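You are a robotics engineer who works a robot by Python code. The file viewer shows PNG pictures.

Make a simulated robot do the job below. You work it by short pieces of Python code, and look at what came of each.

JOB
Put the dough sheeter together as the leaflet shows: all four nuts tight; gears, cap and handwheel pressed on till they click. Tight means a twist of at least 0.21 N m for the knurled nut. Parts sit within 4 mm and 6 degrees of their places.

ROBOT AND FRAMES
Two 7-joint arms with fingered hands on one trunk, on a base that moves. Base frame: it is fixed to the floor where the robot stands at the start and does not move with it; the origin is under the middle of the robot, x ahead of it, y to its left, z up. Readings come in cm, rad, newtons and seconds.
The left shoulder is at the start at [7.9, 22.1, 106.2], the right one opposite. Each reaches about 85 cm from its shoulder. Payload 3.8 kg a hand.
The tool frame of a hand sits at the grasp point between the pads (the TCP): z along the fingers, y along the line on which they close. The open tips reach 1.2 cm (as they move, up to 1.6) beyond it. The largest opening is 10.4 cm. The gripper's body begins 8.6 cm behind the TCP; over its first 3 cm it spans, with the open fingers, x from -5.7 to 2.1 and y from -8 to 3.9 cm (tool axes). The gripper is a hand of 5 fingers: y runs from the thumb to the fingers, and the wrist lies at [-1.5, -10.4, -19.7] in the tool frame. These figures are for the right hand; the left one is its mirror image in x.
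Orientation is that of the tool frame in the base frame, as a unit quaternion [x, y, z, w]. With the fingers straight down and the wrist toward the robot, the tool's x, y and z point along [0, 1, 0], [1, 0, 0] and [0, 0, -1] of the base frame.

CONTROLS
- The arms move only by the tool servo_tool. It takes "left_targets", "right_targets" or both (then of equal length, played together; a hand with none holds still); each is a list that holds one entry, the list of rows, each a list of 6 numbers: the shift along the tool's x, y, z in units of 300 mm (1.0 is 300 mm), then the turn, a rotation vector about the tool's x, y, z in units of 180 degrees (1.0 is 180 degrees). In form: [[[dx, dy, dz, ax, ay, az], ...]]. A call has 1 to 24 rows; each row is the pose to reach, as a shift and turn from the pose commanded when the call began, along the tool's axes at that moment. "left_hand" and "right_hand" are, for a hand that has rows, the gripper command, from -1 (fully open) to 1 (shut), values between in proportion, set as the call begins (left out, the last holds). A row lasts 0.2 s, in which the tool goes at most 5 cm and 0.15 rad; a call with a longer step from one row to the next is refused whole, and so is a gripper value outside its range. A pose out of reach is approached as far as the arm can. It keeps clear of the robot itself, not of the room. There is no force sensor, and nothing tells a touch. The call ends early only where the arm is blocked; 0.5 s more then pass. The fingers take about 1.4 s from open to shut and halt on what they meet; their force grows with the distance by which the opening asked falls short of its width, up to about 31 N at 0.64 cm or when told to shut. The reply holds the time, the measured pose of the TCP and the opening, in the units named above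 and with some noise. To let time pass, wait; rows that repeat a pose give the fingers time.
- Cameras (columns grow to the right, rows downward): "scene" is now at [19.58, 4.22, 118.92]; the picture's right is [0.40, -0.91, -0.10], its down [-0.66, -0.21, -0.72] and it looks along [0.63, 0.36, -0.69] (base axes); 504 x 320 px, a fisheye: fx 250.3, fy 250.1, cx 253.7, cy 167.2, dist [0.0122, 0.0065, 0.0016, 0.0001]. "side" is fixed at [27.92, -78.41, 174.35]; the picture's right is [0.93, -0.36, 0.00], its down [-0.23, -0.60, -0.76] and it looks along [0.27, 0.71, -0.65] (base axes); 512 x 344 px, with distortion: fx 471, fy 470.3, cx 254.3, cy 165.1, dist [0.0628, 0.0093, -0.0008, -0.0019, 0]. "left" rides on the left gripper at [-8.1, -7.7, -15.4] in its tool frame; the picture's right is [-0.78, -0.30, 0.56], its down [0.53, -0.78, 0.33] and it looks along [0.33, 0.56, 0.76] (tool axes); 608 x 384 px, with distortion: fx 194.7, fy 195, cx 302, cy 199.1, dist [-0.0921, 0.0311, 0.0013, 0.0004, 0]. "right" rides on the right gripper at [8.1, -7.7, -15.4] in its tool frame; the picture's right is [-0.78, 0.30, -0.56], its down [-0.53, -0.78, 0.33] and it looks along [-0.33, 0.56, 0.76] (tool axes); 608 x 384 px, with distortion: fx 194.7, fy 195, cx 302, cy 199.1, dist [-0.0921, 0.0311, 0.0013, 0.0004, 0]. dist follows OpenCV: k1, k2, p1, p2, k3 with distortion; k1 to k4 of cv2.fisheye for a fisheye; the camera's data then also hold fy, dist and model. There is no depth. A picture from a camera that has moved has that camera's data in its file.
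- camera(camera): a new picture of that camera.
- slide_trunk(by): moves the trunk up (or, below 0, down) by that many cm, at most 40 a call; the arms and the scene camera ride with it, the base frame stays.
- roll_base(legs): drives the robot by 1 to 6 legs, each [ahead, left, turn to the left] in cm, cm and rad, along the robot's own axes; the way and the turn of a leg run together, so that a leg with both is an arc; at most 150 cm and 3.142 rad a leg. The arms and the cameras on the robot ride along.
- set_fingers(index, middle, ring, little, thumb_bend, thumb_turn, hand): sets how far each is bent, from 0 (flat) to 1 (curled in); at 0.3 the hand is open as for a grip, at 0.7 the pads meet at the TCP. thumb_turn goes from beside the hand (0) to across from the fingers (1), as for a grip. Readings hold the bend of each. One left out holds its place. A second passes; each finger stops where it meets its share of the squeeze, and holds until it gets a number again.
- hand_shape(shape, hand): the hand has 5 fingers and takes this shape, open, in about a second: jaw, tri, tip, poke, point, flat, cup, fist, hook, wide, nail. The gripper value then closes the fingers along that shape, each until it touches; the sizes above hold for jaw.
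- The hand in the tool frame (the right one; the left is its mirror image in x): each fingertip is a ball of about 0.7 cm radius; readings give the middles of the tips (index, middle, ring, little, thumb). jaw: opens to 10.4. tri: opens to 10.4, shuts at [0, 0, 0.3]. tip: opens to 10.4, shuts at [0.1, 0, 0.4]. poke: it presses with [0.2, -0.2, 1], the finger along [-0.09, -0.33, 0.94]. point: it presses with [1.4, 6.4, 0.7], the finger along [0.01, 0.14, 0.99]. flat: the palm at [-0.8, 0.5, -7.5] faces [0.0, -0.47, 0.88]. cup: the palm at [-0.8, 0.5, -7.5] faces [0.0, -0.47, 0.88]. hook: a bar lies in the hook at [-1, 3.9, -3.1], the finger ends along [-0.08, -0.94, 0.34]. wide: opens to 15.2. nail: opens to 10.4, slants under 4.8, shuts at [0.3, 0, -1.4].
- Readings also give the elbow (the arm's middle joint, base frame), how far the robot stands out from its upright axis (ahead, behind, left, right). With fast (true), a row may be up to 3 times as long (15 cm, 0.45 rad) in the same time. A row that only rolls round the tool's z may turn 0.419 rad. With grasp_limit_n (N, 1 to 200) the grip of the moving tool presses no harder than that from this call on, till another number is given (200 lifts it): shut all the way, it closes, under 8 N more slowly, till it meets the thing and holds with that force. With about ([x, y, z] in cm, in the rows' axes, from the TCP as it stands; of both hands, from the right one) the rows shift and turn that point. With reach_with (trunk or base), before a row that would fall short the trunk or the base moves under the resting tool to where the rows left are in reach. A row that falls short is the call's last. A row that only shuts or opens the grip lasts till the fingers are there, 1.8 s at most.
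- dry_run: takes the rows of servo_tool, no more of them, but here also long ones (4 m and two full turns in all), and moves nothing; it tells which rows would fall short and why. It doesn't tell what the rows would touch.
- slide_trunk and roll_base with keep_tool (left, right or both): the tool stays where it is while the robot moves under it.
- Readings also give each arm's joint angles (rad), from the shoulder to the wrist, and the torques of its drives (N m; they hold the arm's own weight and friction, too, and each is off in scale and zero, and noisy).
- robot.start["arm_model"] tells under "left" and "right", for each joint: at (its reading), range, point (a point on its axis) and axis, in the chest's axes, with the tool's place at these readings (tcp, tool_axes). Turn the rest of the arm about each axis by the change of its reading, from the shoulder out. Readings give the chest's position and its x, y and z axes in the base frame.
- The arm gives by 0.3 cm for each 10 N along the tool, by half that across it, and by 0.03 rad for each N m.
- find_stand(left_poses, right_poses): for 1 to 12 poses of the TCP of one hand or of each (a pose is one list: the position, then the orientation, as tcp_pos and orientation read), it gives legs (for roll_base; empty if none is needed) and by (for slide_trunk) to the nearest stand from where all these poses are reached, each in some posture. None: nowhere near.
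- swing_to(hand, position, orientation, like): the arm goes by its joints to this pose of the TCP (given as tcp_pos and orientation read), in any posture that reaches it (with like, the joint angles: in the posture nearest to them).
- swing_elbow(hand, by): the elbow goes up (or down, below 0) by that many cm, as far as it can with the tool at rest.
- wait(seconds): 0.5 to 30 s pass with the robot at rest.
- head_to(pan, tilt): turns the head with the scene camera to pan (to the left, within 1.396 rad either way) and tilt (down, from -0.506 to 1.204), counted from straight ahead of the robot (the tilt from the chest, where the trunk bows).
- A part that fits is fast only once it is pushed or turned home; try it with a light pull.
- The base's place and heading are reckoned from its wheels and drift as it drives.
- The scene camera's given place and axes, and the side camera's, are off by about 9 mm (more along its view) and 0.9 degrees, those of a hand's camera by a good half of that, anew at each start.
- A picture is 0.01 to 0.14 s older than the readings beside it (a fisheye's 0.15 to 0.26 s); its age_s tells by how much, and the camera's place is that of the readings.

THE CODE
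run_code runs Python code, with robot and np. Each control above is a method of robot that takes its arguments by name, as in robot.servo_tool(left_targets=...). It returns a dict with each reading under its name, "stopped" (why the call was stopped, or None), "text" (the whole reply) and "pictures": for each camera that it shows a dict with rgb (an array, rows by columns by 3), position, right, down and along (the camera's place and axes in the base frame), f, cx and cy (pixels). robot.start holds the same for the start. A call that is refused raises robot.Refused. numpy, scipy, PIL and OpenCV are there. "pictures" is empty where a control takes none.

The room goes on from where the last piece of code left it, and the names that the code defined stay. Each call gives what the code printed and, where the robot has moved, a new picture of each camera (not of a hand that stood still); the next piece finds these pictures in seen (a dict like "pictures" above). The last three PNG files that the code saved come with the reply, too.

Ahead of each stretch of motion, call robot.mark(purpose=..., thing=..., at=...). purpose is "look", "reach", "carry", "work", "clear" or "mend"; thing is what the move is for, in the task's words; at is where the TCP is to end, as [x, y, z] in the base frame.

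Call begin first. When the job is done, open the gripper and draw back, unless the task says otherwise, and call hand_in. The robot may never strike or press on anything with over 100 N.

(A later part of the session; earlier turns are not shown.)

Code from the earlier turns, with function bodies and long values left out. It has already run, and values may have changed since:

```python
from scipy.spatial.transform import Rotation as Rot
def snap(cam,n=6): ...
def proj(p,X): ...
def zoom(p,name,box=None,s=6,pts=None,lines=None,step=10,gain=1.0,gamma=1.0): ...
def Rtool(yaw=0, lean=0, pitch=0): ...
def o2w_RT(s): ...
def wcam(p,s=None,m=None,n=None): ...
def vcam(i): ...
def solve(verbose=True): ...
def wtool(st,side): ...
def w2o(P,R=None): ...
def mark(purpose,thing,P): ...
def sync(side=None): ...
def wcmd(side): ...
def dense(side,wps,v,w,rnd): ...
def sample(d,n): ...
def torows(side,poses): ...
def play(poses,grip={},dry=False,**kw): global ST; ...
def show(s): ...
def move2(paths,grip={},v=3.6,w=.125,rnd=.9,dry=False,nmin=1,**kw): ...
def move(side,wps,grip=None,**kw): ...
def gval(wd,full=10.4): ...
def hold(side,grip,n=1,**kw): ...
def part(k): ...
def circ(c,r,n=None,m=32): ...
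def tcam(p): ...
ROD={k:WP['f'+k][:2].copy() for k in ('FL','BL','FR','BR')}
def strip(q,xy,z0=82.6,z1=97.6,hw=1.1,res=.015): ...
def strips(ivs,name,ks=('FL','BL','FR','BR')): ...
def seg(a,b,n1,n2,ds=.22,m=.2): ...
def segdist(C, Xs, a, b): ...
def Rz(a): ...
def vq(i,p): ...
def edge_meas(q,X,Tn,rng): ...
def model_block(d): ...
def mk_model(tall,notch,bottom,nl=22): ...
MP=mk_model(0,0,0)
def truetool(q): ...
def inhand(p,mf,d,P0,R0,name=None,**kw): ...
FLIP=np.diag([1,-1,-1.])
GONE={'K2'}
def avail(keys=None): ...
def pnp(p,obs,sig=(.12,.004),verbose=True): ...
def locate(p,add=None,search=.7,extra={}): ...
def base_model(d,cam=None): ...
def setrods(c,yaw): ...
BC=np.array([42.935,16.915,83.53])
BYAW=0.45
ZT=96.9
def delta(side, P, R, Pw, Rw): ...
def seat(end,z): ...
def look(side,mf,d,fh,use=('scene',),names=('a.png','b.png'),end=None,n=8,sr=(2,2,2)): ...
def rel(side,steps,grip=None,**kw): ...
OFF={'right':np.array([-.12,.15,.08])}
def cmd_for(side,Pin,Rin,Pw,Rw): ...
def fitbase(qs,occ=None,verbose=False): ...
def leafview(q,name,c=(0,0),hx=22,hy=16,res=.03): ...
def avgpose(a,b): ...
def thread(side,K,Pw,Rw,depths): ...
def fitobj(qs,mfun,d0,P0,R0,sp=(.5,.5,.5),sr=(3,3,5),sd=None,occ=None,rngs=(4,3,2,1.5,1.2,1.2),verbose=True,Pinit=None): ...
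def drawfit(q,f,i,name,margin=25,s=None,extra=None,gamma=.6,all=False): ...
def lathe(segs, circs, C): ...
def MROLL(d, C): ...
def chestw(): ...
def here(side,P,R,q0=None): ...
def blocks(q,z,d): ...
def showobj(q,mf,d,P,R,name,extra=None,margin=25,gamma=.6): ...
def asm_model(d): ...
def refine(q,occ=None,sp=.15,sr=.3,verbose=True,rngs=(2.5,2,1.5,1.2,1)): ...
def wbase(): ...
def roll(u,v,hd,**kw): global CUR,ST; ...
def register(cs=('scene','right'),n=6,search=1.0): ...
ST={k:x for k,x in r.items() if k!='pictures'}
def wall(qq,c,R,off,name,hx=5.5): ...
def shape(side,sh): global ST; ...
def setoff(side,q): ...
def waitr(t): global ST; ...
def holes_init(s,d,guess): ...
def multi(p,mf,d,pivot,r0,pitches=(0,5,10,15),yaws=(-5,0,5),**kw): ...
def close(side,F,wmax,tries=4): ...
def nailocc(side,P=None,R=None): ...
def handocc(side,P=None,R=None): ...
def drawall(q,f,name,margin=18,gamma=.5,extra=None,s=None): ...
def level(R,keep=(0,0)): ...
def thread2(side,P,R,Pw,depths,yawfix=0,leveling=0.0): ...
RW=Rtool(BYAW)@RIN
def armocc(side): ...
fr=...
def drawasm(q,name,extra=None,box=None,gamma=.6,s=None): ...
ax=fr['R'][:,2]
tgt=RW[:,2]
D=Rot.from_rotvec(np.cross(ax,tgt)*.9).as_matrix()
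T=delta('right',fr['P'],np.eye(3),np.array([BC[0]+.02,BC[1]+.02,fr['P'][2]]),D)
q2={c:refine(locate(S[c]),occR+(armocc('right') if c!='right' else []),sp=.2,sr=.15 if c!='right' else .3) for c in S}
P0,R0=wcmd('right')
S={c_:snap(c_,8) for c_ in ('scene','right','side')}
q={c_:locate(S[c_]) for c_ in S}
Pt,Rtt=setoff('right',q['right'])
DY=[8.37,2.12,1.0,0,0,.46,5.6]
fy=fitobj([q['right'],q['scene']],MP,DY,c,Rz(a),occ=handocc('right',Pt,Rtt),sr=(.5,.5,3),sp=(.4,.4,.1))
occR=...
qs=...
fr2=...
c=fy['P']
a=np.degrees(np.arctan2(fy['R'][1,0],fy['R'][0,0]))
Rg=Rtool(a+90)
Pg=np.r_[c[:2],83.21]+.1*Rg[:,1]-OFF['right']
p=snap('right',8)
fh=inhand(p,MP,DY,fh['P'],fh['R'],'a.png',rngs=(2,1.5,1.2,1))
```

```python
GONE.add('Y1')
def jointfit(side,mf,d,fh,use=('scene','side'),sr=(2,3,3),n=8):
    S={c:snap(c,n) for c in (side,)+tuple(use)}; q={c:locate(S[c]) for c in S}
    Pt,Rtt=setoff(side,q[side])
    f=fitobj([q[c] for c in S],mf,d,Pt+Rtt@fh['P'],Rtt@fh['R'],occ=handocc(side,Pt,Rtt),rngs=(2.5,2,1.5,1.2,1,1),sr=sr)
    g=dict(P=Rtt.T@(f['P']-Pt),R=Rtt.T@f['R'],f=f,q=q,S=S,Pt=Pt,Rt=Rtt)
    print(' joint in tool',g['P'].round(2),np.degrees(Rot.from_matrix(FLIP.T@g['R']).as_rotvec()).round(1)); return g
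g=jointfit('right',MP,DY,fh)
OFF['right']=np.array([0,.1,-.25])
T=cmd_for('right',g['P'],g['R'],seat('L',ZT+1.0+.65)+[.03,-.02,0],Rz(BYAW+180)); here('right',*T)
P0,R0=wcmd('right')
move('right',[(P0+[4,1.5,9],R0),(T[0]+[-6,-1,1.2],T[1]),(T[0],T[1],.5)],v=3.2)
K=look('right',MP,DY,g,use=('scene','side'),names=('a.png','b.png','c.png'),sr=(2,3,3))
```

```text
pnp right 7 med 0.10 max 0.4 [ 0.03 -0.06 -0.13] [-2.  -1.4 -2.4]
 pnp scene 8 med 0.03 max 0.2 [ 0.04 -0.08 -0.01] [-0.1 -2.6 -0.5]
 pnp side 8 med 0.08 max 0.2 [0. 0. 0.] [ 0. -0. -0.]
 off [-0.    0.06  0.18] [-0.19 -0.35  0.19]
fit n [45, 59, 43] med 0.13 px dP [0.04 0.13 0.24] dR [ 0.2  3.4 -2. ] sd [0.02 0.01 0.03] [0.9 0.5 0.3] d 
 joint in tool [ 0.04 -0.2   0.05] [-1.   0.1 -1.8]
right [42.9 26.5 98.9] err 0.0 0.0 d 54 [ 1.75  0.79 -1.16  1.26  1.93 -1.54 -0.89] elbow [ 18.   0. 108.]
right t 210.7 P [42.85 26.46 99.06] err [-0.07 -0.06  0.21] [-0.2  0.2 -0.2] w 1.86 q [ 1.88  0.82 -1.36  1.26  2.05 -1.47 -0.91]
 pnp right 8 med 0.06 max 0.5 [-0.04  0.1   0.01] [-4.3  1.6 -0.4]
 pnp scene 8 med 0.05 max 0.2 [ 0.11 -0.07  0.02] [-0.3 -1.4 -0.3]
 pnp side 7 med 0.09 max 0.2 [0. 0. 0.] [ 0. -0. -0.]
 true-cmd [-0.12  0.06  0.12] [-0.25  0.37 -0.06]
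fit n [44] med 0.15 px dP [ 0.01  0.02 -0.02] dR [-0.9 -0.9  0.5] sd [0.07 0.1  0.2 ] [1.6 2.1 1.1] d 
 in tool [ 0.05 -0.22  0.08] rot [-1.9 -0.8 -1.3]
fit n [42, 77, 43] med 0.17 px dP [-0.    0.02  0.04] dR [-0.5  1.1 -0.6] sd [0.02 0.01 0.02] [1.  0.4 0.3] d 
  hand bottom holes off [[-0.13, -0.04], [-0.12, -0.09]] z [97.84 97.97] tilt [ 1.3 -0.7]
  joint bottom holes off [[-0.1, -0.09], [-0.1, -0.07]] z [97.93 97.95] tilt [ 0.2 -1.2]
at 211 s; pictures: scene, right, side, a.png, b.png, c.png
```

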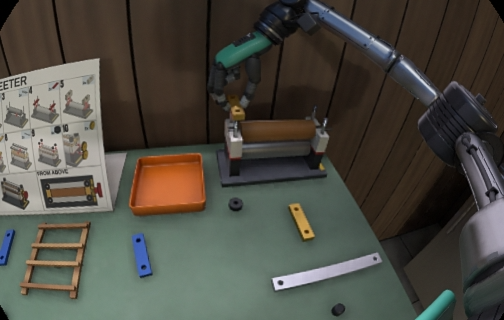

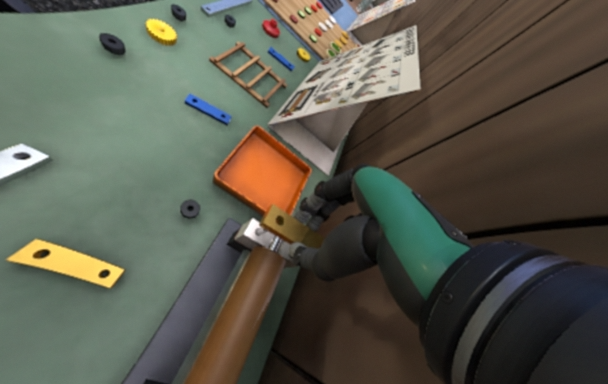

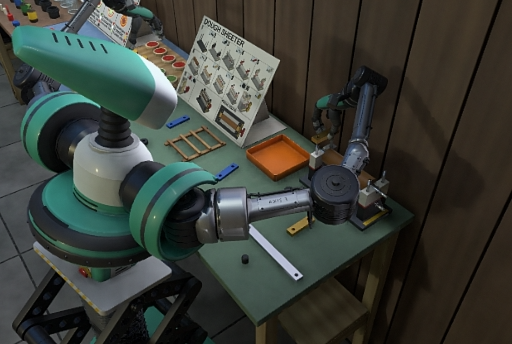

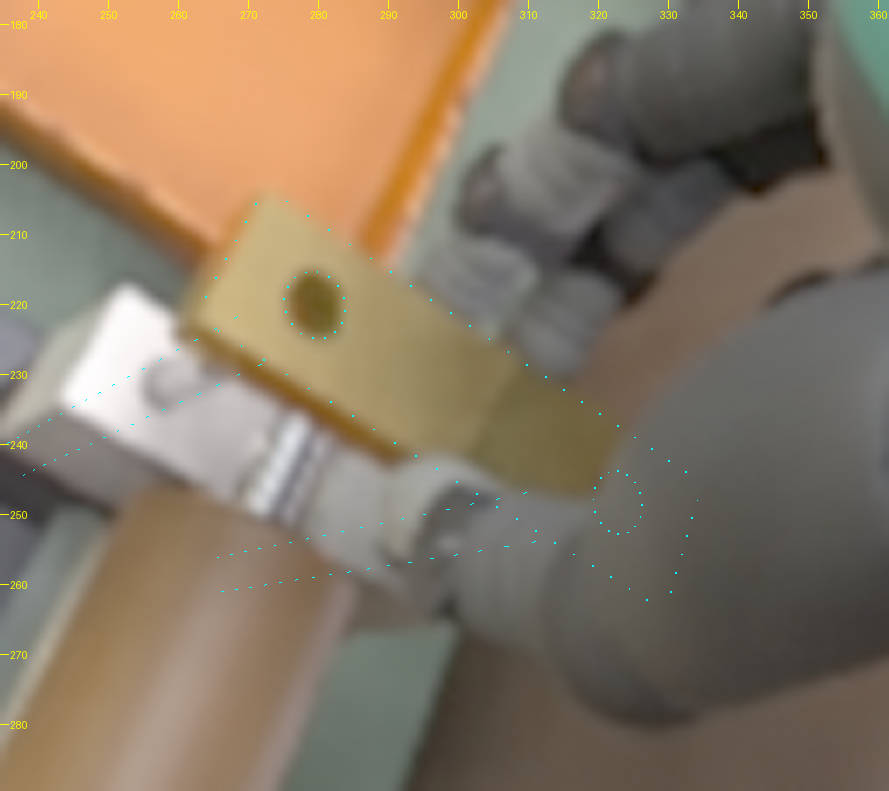

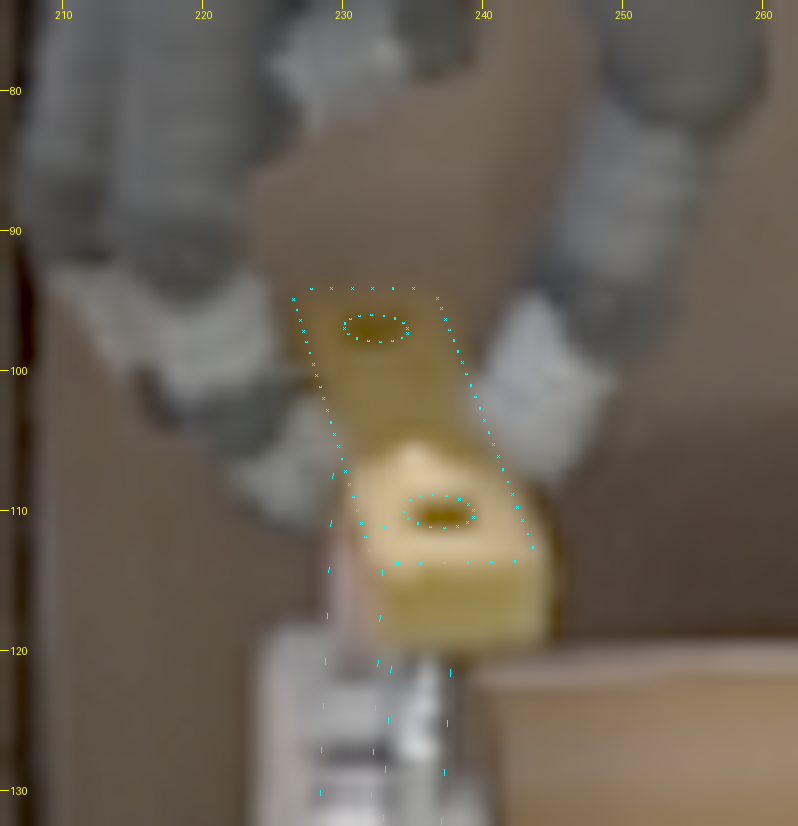

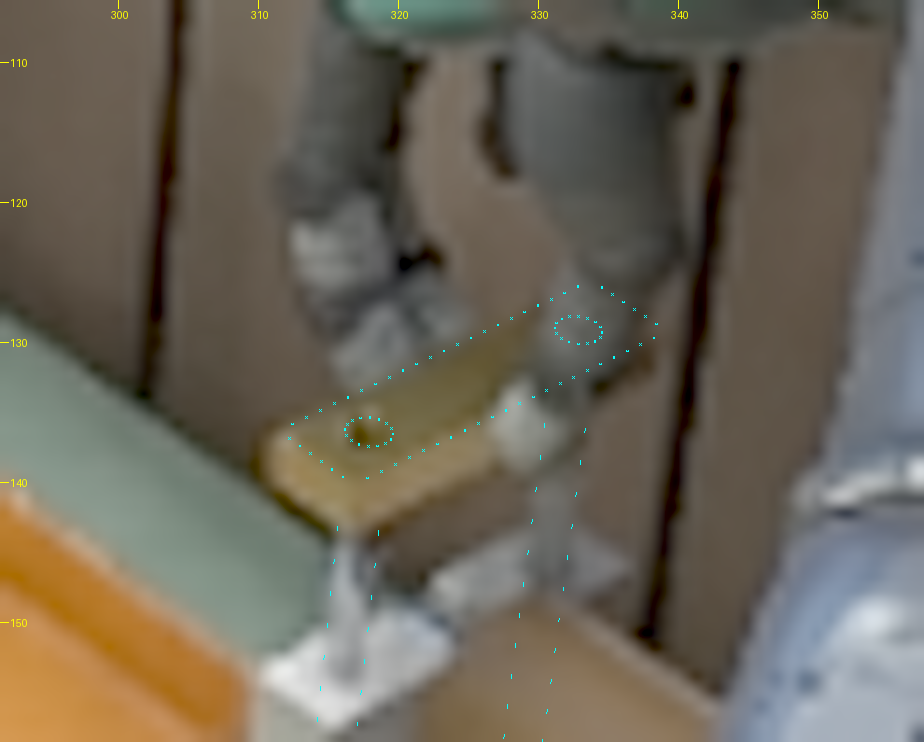

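```python
f=K['f']; fh=K['fh']
r=thread2('right',f['P']+f['R']@[0,0,-1.0],f['R'],seat('L',0)+[.02,-.02,0],[.15,.5,.85,1.15,1.45,1.8,2.2])
print(ST['right_joint torques'])
K=look('right',MP,DY,fh,use=('scene','side'),names=('a.png','b.png','c.png'),sr=(2,3,3))
```

```text
corr [0.12 0.06 0.  ] [0.  0.  0.1]
right t 212.5 P [42.95 26.61 97.27] err [-0.1   0.03  0.62] [ 0.2 -0.3  0.2] w 1.92 q [ 1.84  0.83 -1.35  1.28  2.04 -1.44 -0.93]
[14.37, -0.09, 6.89, 0.06, 0.4, 0.24, -0.08]
 pnp right 5 med 0.07 max 0.7 [ 0.11 -0.04 -0.  ] [-1.3  1.9  1. ]
 pnp scene 8 med 0.05 max 0.1 [ 0.1  -0.04  0.01] [-0.4 -1.8 -0.5]
 pnp side 8 med 0.10 max 0.2 [0. 0. 0.] [ 0. -0. -0.]
 true-cmd [0.02 0.08 0.53] [ 0.17 -0.25  0.1 ]
fit n [27] med 0.16 px dP [0.11 0.33 0.43] dR [-0.6 -0.3 -0.3] sd [0.08 0.12 0.26] [1.7 2.4 1.1] d 
 in tool [ 0.17 -0.56 -0.34] rot [-2.5 -1.1 -1.6]
fit n [25, 64, 23] med 0.30 px dP [-0.04 -0.07 -0.17] dR [-0.9 -0.6  0. ] sd [0.02 0.02 0.03] [1.3 0.7 0.5] d 
  hand bottom holes off [[0.04, -0.28], [0.04, -0.33]] z [96.48 96.58] tilt [ 1.  -1.6]
  joint bottom holes off [[0.07, -0.19], [0.07, -0.24]] z [96.29 96.44] tilt [ 1.6 -2.5]
at 213 s; pictures: scene, right, side, a.png, b.png, c.png
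```

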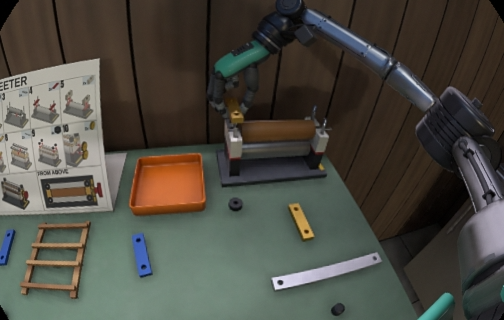

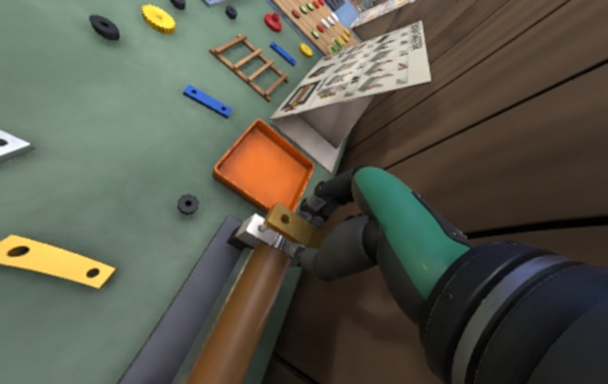

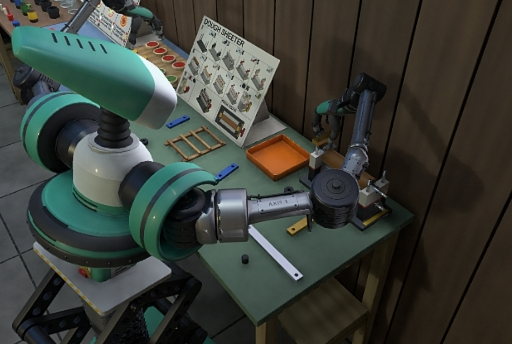

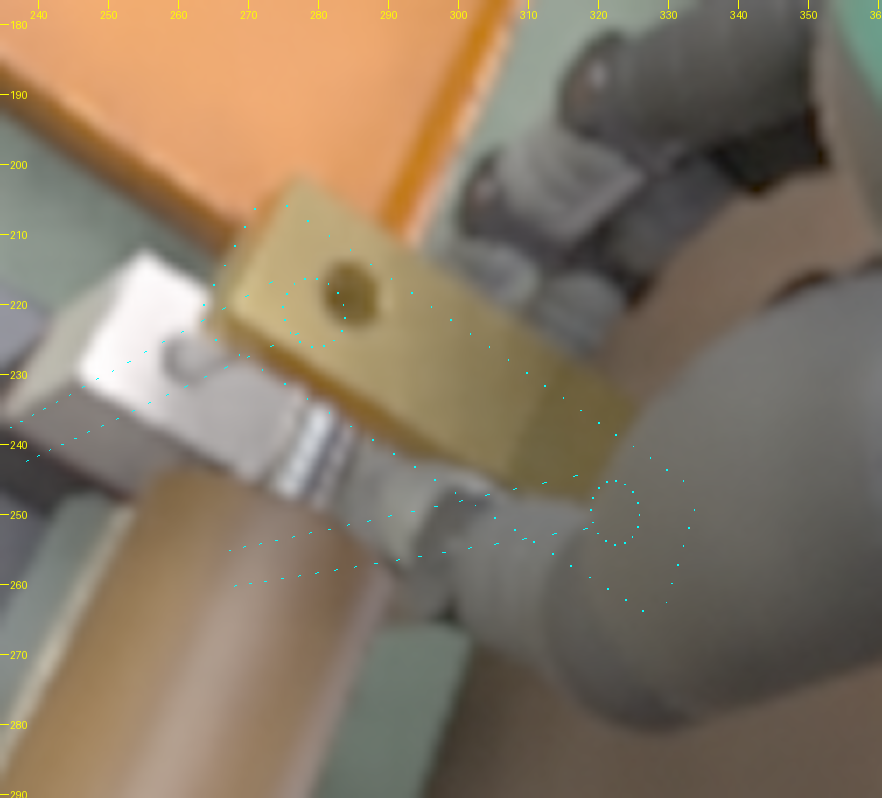

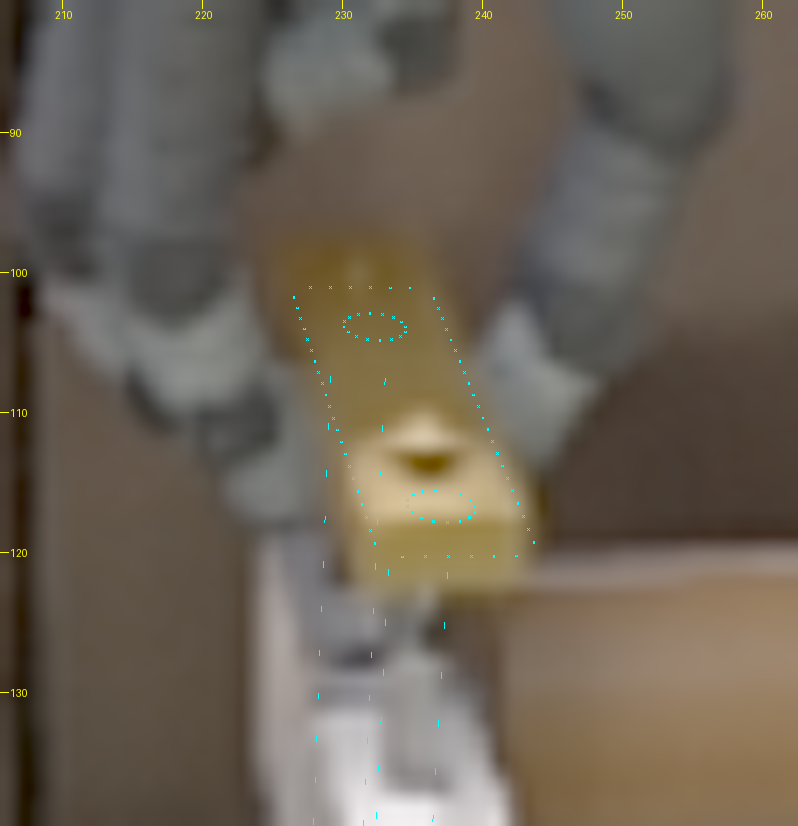

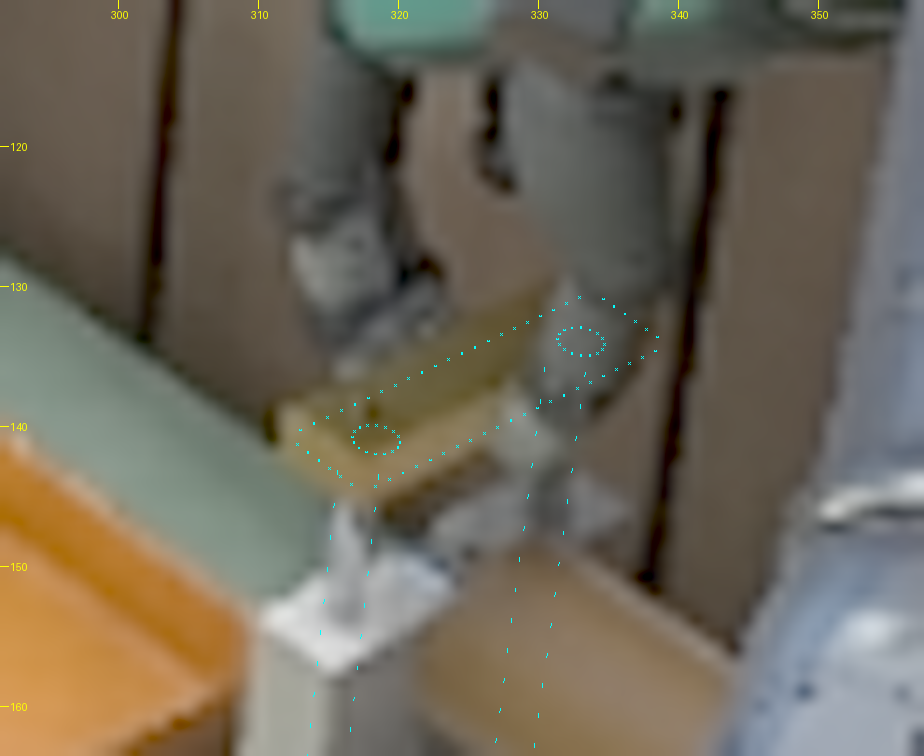

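```python
S,q=K['S'],K['q']; Pt,Rtt=K['Pt'],K['Rt']
fh2=multi(S['right'],MP,DY,[0.05,-.15,-.65],[0,0,0],pitches=(-2,2),yaws=(-3,0))
occR=[(np.array([BC[0],9,92.3]),np.array([BC[0],25,92.3]),2.3),(np.array([BC[0],9,87.56]),np.array([BC[0],25,87.56]),2.25),(np.r_[ROD['FL']-[1,0],97.3],np.r_[ROD['BL']+[1,0],97.3],1.3)]
for nm,qs in (('pnp',[q[c_] for c_ in S]),('ref',[refine(q[c_],occR+handocc('right',Pt,Rtt)+(armocc('right') if c_!='right' else []),sp=.15,sr=.15) for c_ in S])):
    f=fitobj(qs,MP,DY,Pt+Rtt@fh2['P'],Rtt@fh2['R'],occ=handocc('right',Pt,Rtt),rngs=(2.5,2,1.5,1.2,1,1),sr=(3,3,3))
    h=[f['P']+f['R']@np.array([s*2.8,0,-1.]) for s in (-1,1)]
    print(nm,np.round(h,2),ROD['BL'],ROD['FL'],np.degrees(f['R'][:2,2]))
def rodlines(q,z0=93.1):
    L=[]
    for k,xy in ROD.items():
        dd=np.cross(np.r_[xy,90]-q['position'],[0,0,1]); dd/=np.linalg.norm(dd)
        for sg in (-1,1):
            for z in np.arange(z0,ZT+.01,.38): L.append(proj(q,[np.r_[xy,z]+sg*(.4 if z<95.05 else .4-.05*(z-95.05))*dd,np.r_[xy,z+.03]+sg*(.4 if z<95.05 else .4-.05*(z-95.05))*dd]))
    return L
for i,nm in enumerate(('a.png','b.png','c.png')): drawall(qs[i],f,nm,margin=22,extra=rodlines(qs[i]))
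```

```text
best 41 in tool [-0.   -0.21 -0.75] rot [-3.3 -2.1 -0.3]
fit n [149] med 0.22 px dP [ 0.06  0.01 -0.15] dR [ 0.  -0.2  0.1] sd [0.01 0.03 0.1 ] [0.1 0.1 0.1] d 
fit n [410] med 0.24 px dP [ 0.03 -0.02 -0.05] dR [ 0.2 -0.1  0.1] sd [0.04 0.02 0.03] [0.1 0.1 0.1] d 
fit n [220] med 0.18 px dP [ 0.06  0.14 -0.18] dR [-0.1 -0.  -0.1] sd [0.08 0.06 0.08] [0.1 0.1 0.1] d 
fit n [45, 71, 40] med 0.15 px dP [-0.01  0.06  0.08] dR [ 1.   2.1 -1.3] sd [0.02 0.02 0.02] [1.  0.4 0.4] d 
pnp [[45.89 26.46 97.01]
 [40.29 26.38 97.01]] [45.66  26.457] [40.06  26.413] [-0.029 -1.522]
fit n [45, 70, 42] med 0.15 px dP [-0.06 -0.02  0.07] dR [ 0.1  2.3 -1.4] sd [0.02 0.02 0.02] [1.1 0.4 0.4] d 
ref [[45.94 26.55 97.01]
 [40.34 26.48 96.99]] [45.66  26.457] [40.06  26.413] [-0.164 -2.423]
at 213 s; pictures: a.png, b.png, c.png
```

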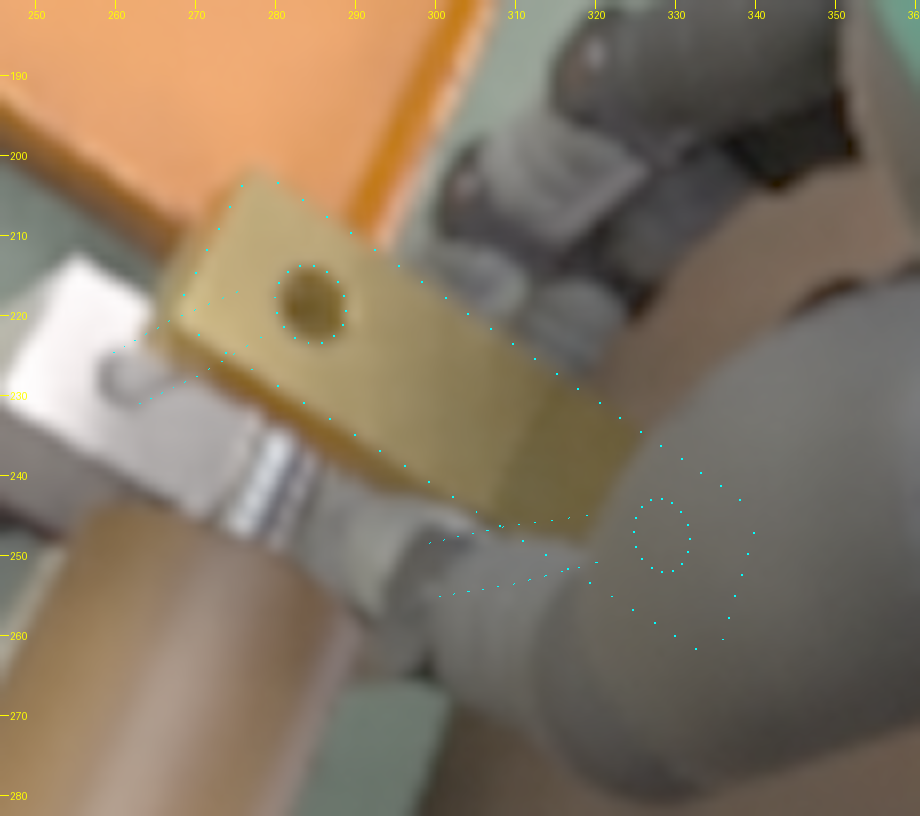

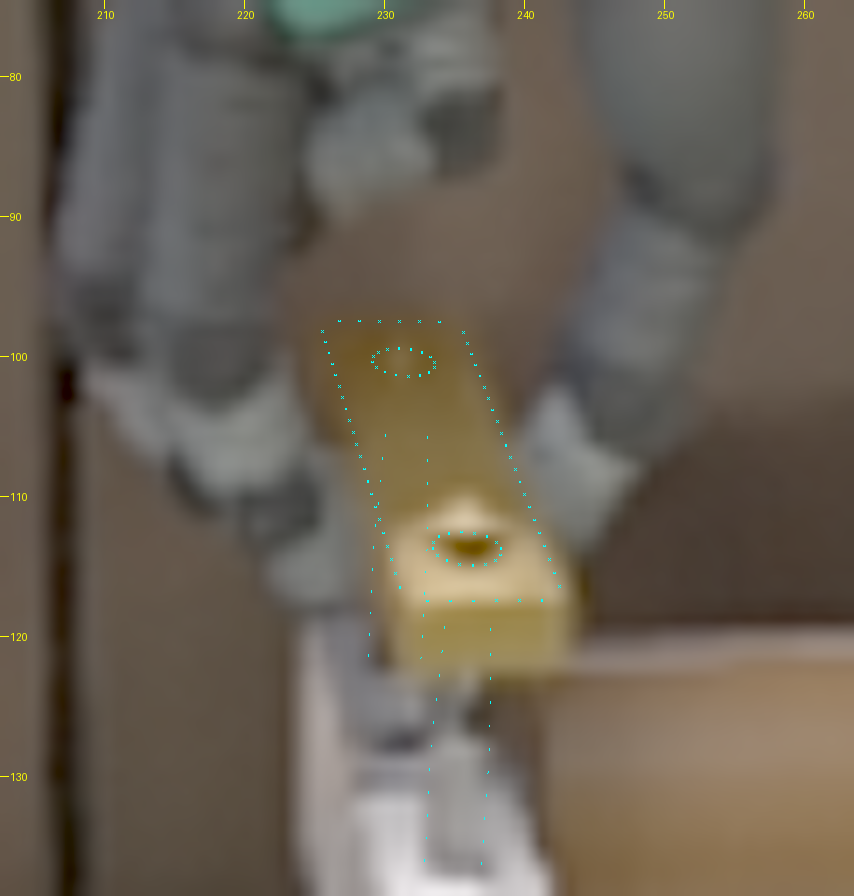

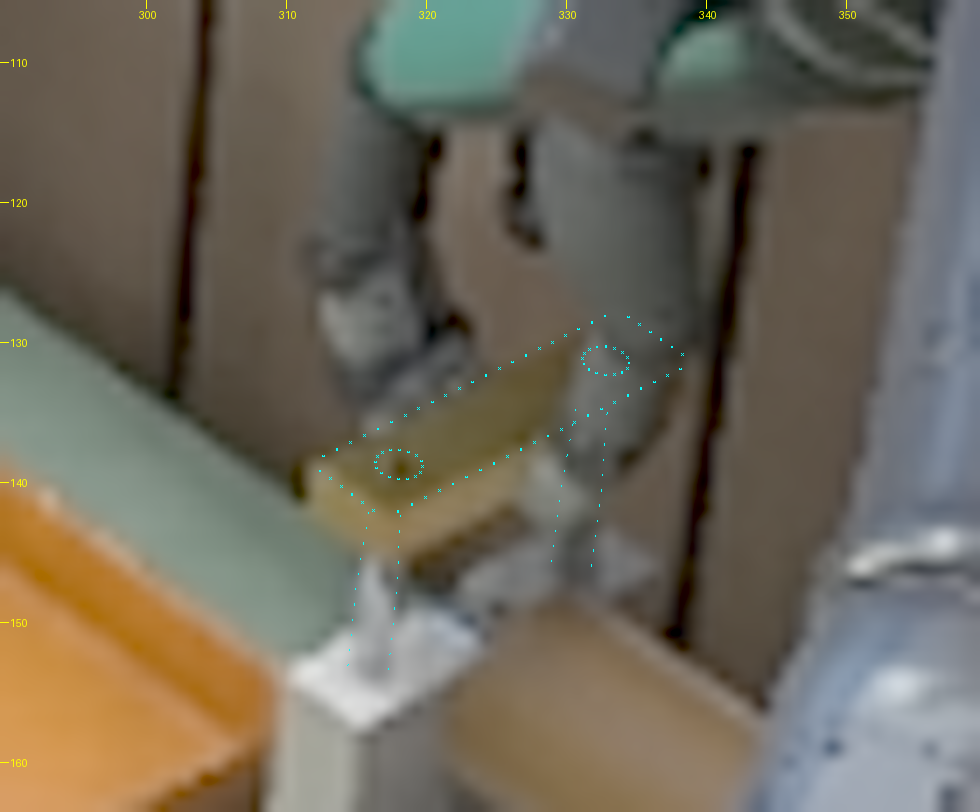

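```python
mark('mend','yellow strap',seat('L',95.7))
rel('right',[[0,0,.45],[-.12,-.03,.55],[-.23,-.05,.5],[-.23,-.05,.3],[-.23,-.05,0],[-.23,-.05,-.3]])
print(ST['right_joint torques'])
def look2(side,mf,d,fh,use=('scene','side'),names=('a.png','b.png','c.png'),sr=(3,3,3),dz=(0,),extraocc=[],holes=True,n=8,margin=22,rngs=(2.5,2,1.5,1.2,1,1)):
    S={c:snap(c,n) for c in (side,)+tuple(use)}; q={c:locate(S[c]) for c in S}
    Pt,Rtt=truetool(q[side]); ho=handocc(side,Pt,Rtt)
    oc=[(np.array([BC[0],9,92.3]),np.array([BC[0],25,92.3]),2.3),(np.array([BC[0],9,87.56]),np.array([BC[0],25,87.56]),2.25)]+ho+extraocc
    qs=[refine(q[c],oc+(armocc(side) if c!=side else []),sp=.15,sr=.15,verbose=False) for c in S]
    Pt,Rtt=truetool(qs[0]); Pc,Rc=wcmd(side); print(' true-cmd',(Pt-Pc).round(2),np.degrees(Rot.from_matrix(Rtt@Rc.T).as_rotvec()).round(2))
    best=None
    for z in dz:
        f=fitobj(qs,mf,d,Pt+Rtt@fh['P']+[0,0,z],Rtt@fh['R'],occ=ho,rngs=rngs,sr=sr,verbose=False)
        sc=sum((np.linalg.norm(proj(q_,X[k])-t,axis=1)<.4).sum() for q_,X,k,t in zip(qs,f['Xs'],f['k'],f['tg']) if len(k))
        if best is None or sc>best[0]: best=(sc,f)
    f=best[1]; g=dict(P=Rtt.T@(f['P']-Pt),R=Rtt.T@f['R'])
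    print(' score',best[0],'P',f['P'].round(2),'tilt',np.degrees(f['R'][:2,2]).round(1),'in tool',g['P'].round(2),np.degrees(Rot.from_matrix(FLIP.T@g['R']).as_rotvec()).round(1))
    if holes:
        h=[f['P']+f['R']@np.array([s*d[6]/2,0,-d[2]]) for s in (-1,1)]
        print(' bottom holes off',np.round([min([(x[:2]-r) for r in ROD.values()],key=np.linalg.norm) for x in h],2).tolist(),'z',np.round([x[2] for x in h],2))
    for i,nm in enumerate(names[:len(qs)]): drawall(qs[i],dict(X=f['Xs'][i]),nm,margin=margin,extra=rodlines(qs[i]))
    return dict(S=S,qs=qs,f=f,fh=g,Pt=Pt,Rt=Rtt)
K=look2('right',MP,DY,dict(P=np.array([0,-.2,-.7]),R=fh['R']),dz=(0,.3,-.3))
```

```text
right t 214.2 P [42.75 26.49 96.4 ] err [-0.07 -0.03  0.05] [ 0.2 -0.   0.1] w 1.02 q [ 1.82  0.84 -1.35  1.3   2.03 -1.43 -0.93]
[18.87, 0.14, 10.07, -0.16, 0.97, 0.53, -0.03]
 pnp right 6 med 0.08 max 0.5 [ 0.07  0.03 -0.08] [-4.2  1.7 -0.4]
 pnp scene 8 med 0.04 max 0.3 [ 0.11 -0.06  0.03] [-0.4 -1.3 -0.3]
 pnp side 8 med 0.09 max 0.2 [0. 0. 0.] [ 0. -0. -0.]
 true-cmd [0.06 0.06 0.21] [-0.15  0.14  0.05]
 score 65 P [42.74 26.55 97.16] tilt [ 1.1 -2.2] in tool [ 0.14 -0.04 -0.6 ] [-3.4 -0.7  1.2]
 bottom holes off [[-0.14, 0.31], [-0.13, 0.0]] z [96.12 96.21]
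at 214 s; pictures: scene, right, side, a.png, b.png, c.png
```

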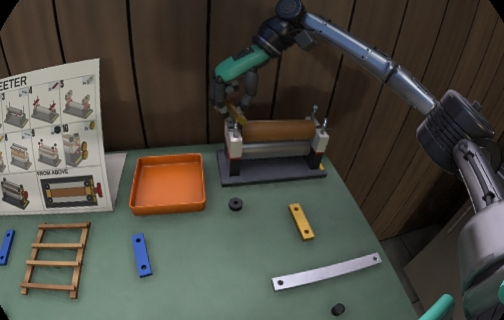

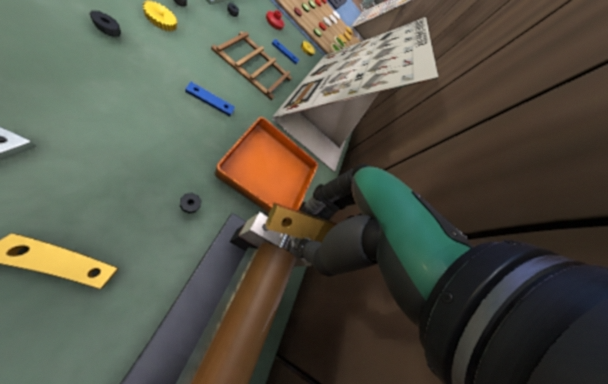

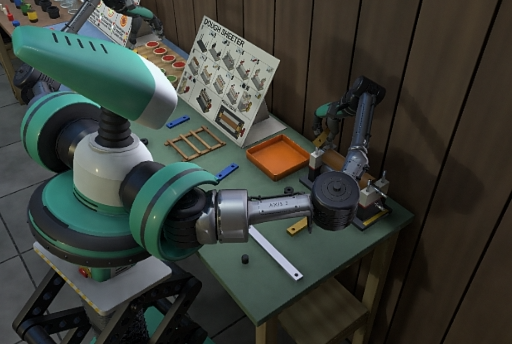

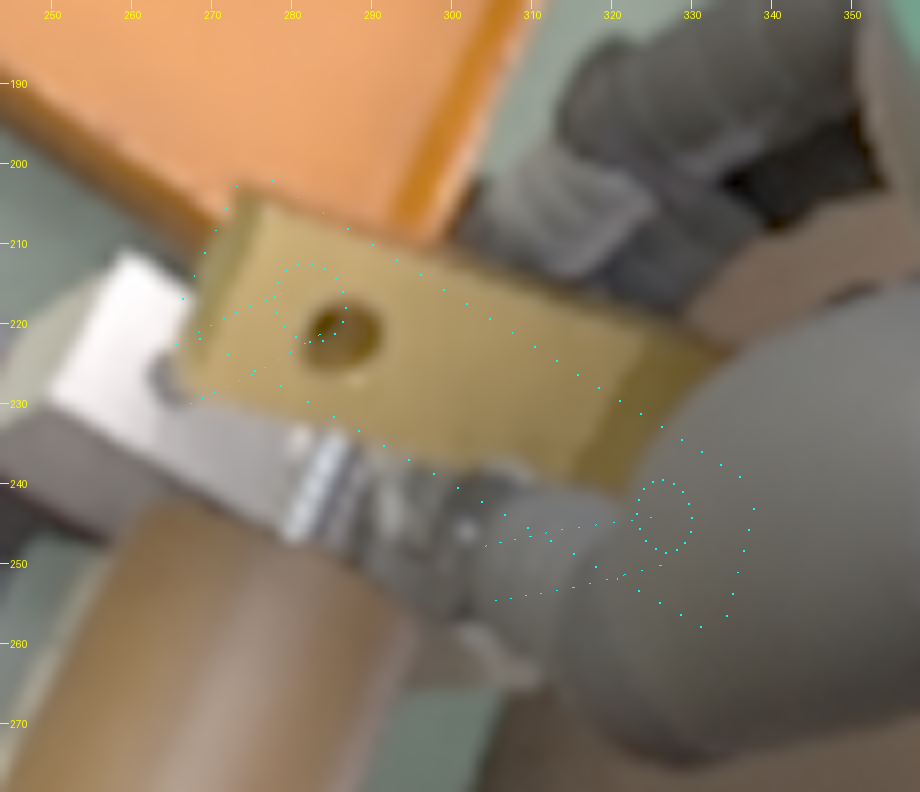

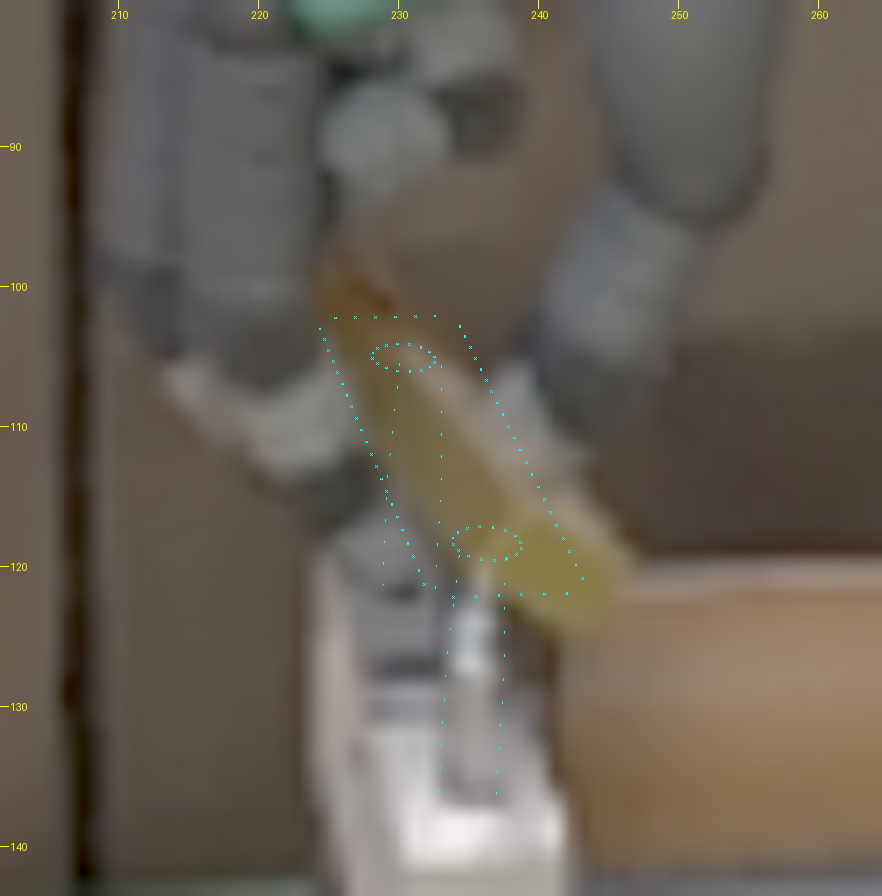

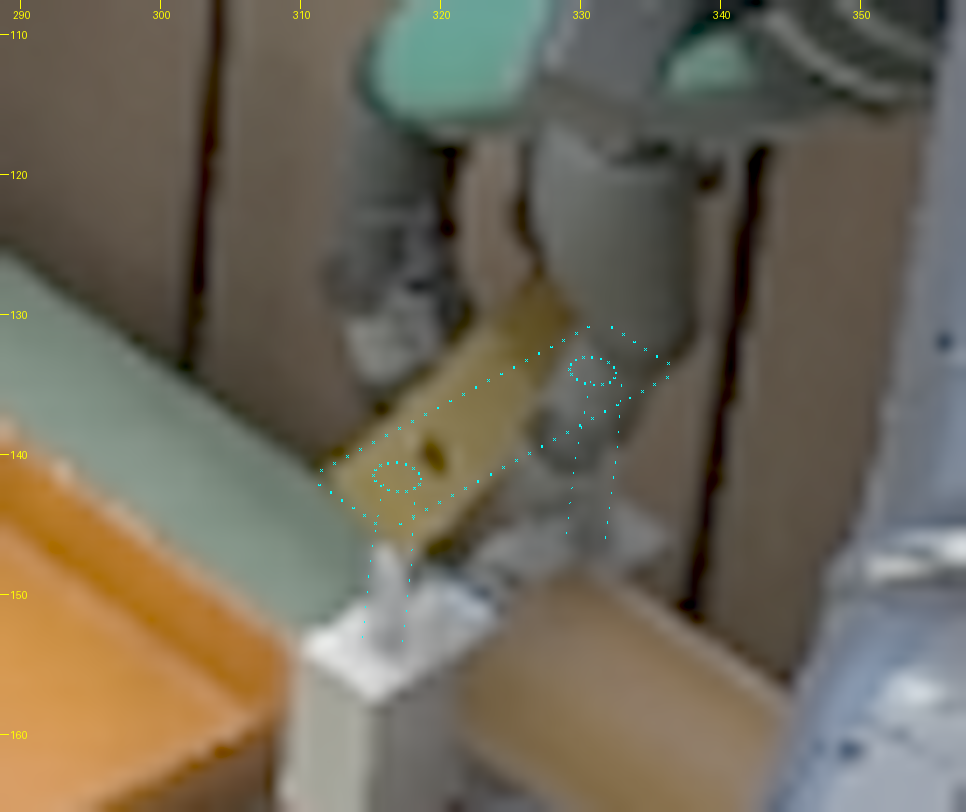

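```python
print(ST['right_fingertips'],ST['right_bend'])
qs=K['qs']; Pt,Rtt=K['Pt'],K['Rt']; ho=handocc('right',Pt,Rtt)
MPB=mk_model(False,False,True)
res_=[]
for ro in (35,45,55):
  for yw in (0,5,10):
    for dv,dz in ((0,0),(-.3,0),(0,.3),(-.3,.3)):
        R0=Rz(yw)@Rot.from_euler('x',ro,degrees=True).as_matrix()@Rz(180)
        f=fitobj(qs,MPB,DY,np.array([42.9,26.1+dv,97.5+dz]),R0,occ=ho,rngs=(4,3,2,1.5,1.2),sr=(8,5,5),verbose=False)
        sc=sum((np.linalg.norm(proj(q_,X[k])-t,axis=1)<.4).sum() for q_,X,k,t in zip(qs,f['Xs'],f['k'],f['tg']) if len(k))
        res_.append((sc,f))
res_.sort(key=lambda x:-x[0]); f=res_[0][1]; print([r_[0] for r_ in res_[:6]],f['P'],f['R'].round(2),'in tool',Rtt.T@(f['P']-Pt))
for i,nm in enumerate(('a.png','b.png','c.png')): drawall(qs[i],dict(X=f['Xs'][i]),nm,margin=22,extra=rodlines(qs[i]))
```

```text
[[0.77, 0.86, 0.2], [-0.91, 0.6, 0.24], [-2.54, -0.42, -6.63], [-3.68, -0.68, -7.15], [-0.11, -0.81, 0.1]] [0.7, 0.71, 1.0, 1.0, 0.66, 1.0]
[np.int64(96), np.int64(92), np.int64(92), np.int64(91), np.int64(89), np.int64(88)] [42.858 26.546 97.962] [[-0.96  0.21  0.17]
 [-0.26 -0.79 -0.55]
 [ 0.02 -0.58  0.82]] in tool [ 0.035 -0.069 -1.396]
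at 214 s; pictures: a.png, b.png, c.png
```

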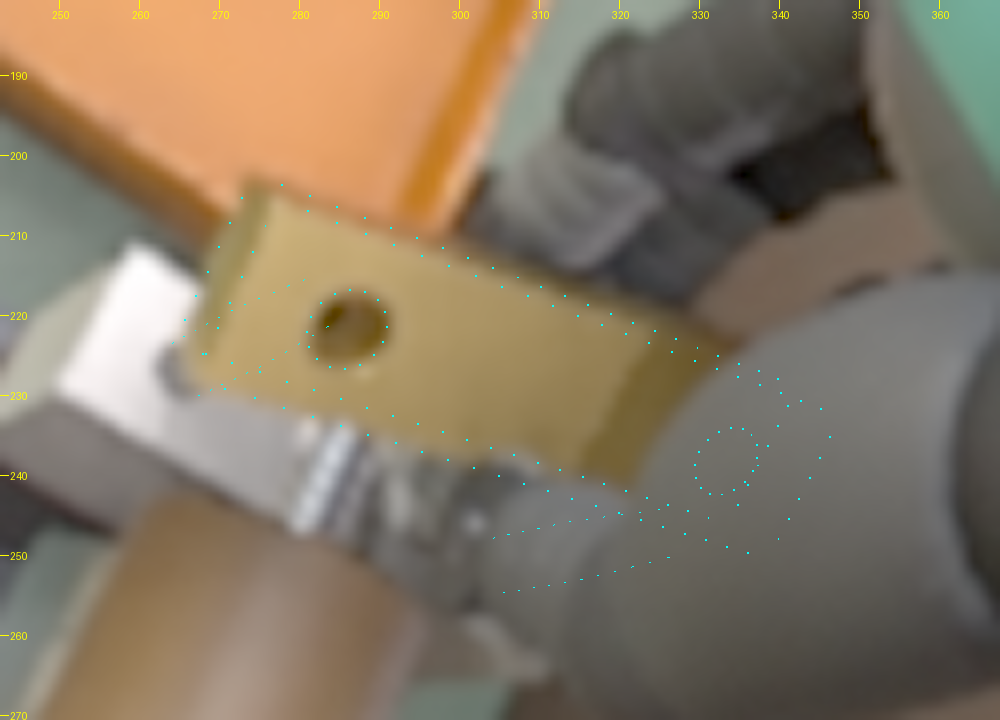

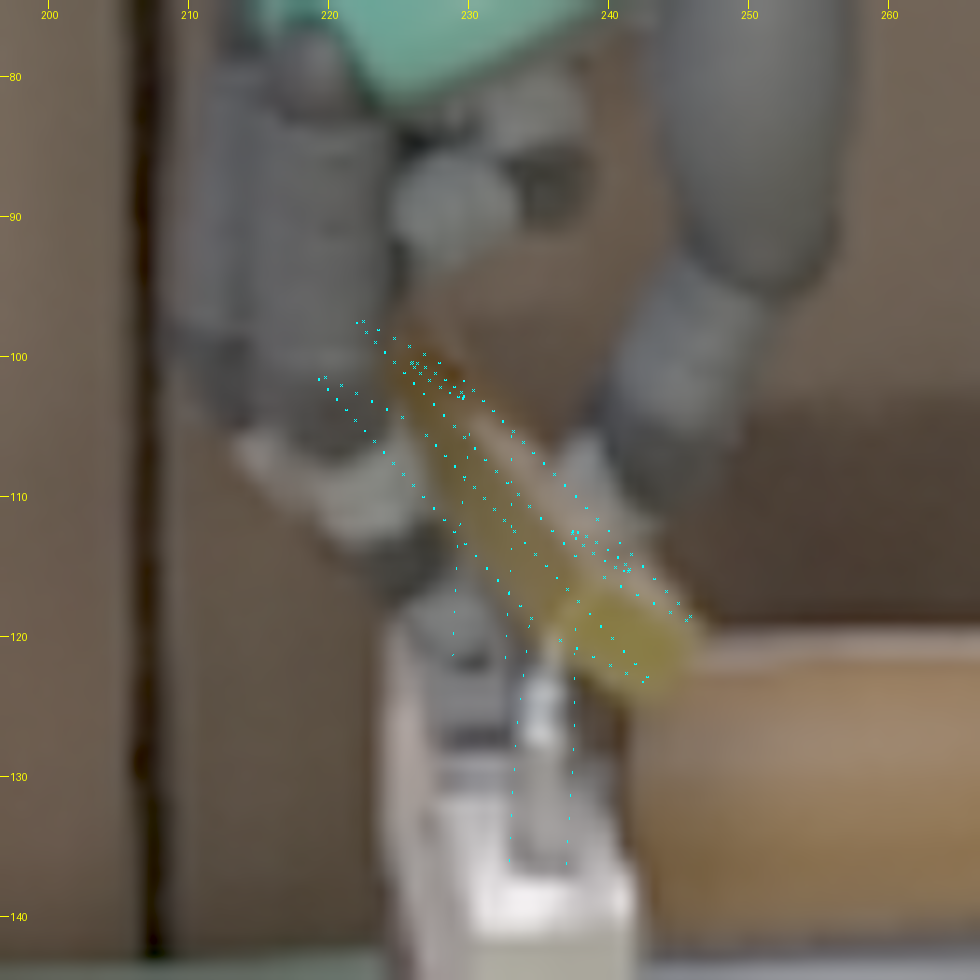

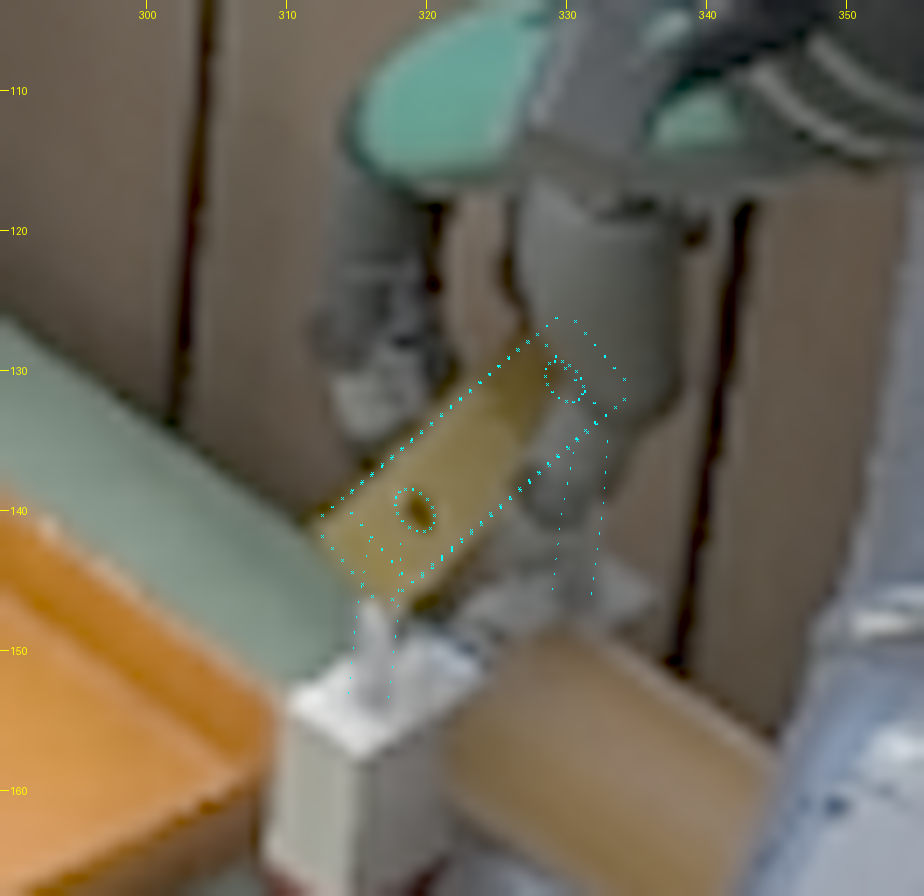

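```python
mark('mend','yellow strap',np.array([24,27,83.4]))
rel('right',[[0,0,.3],[0,0,.8],[0,0,1.5],[0,0,2.3],[0,0,3]])
p=snap('right',6); zoom(p,'a.png',(250,170,370,280),s=8,gamma=.6); print(ST['right_fingertips'])
```

```text
right t 215.5 P [42.69 26.67 99.47] err [-0.13  0.14  0.12] [ 0.2 -0.  -0.1] w 0.95 q [ 1.89  0.82 -1.36  1.27  2.06 -1.47 -0.91]
[[0.86, 0.79, 0.15], [-0.96, 0.44, 0.12], [-2.54, -0.42, -6.63], [-3.68, -0.68, -7.15], [0.04, -0.78, 0.09]]
at 216 s; pictures: scene, right, side, a.png
```

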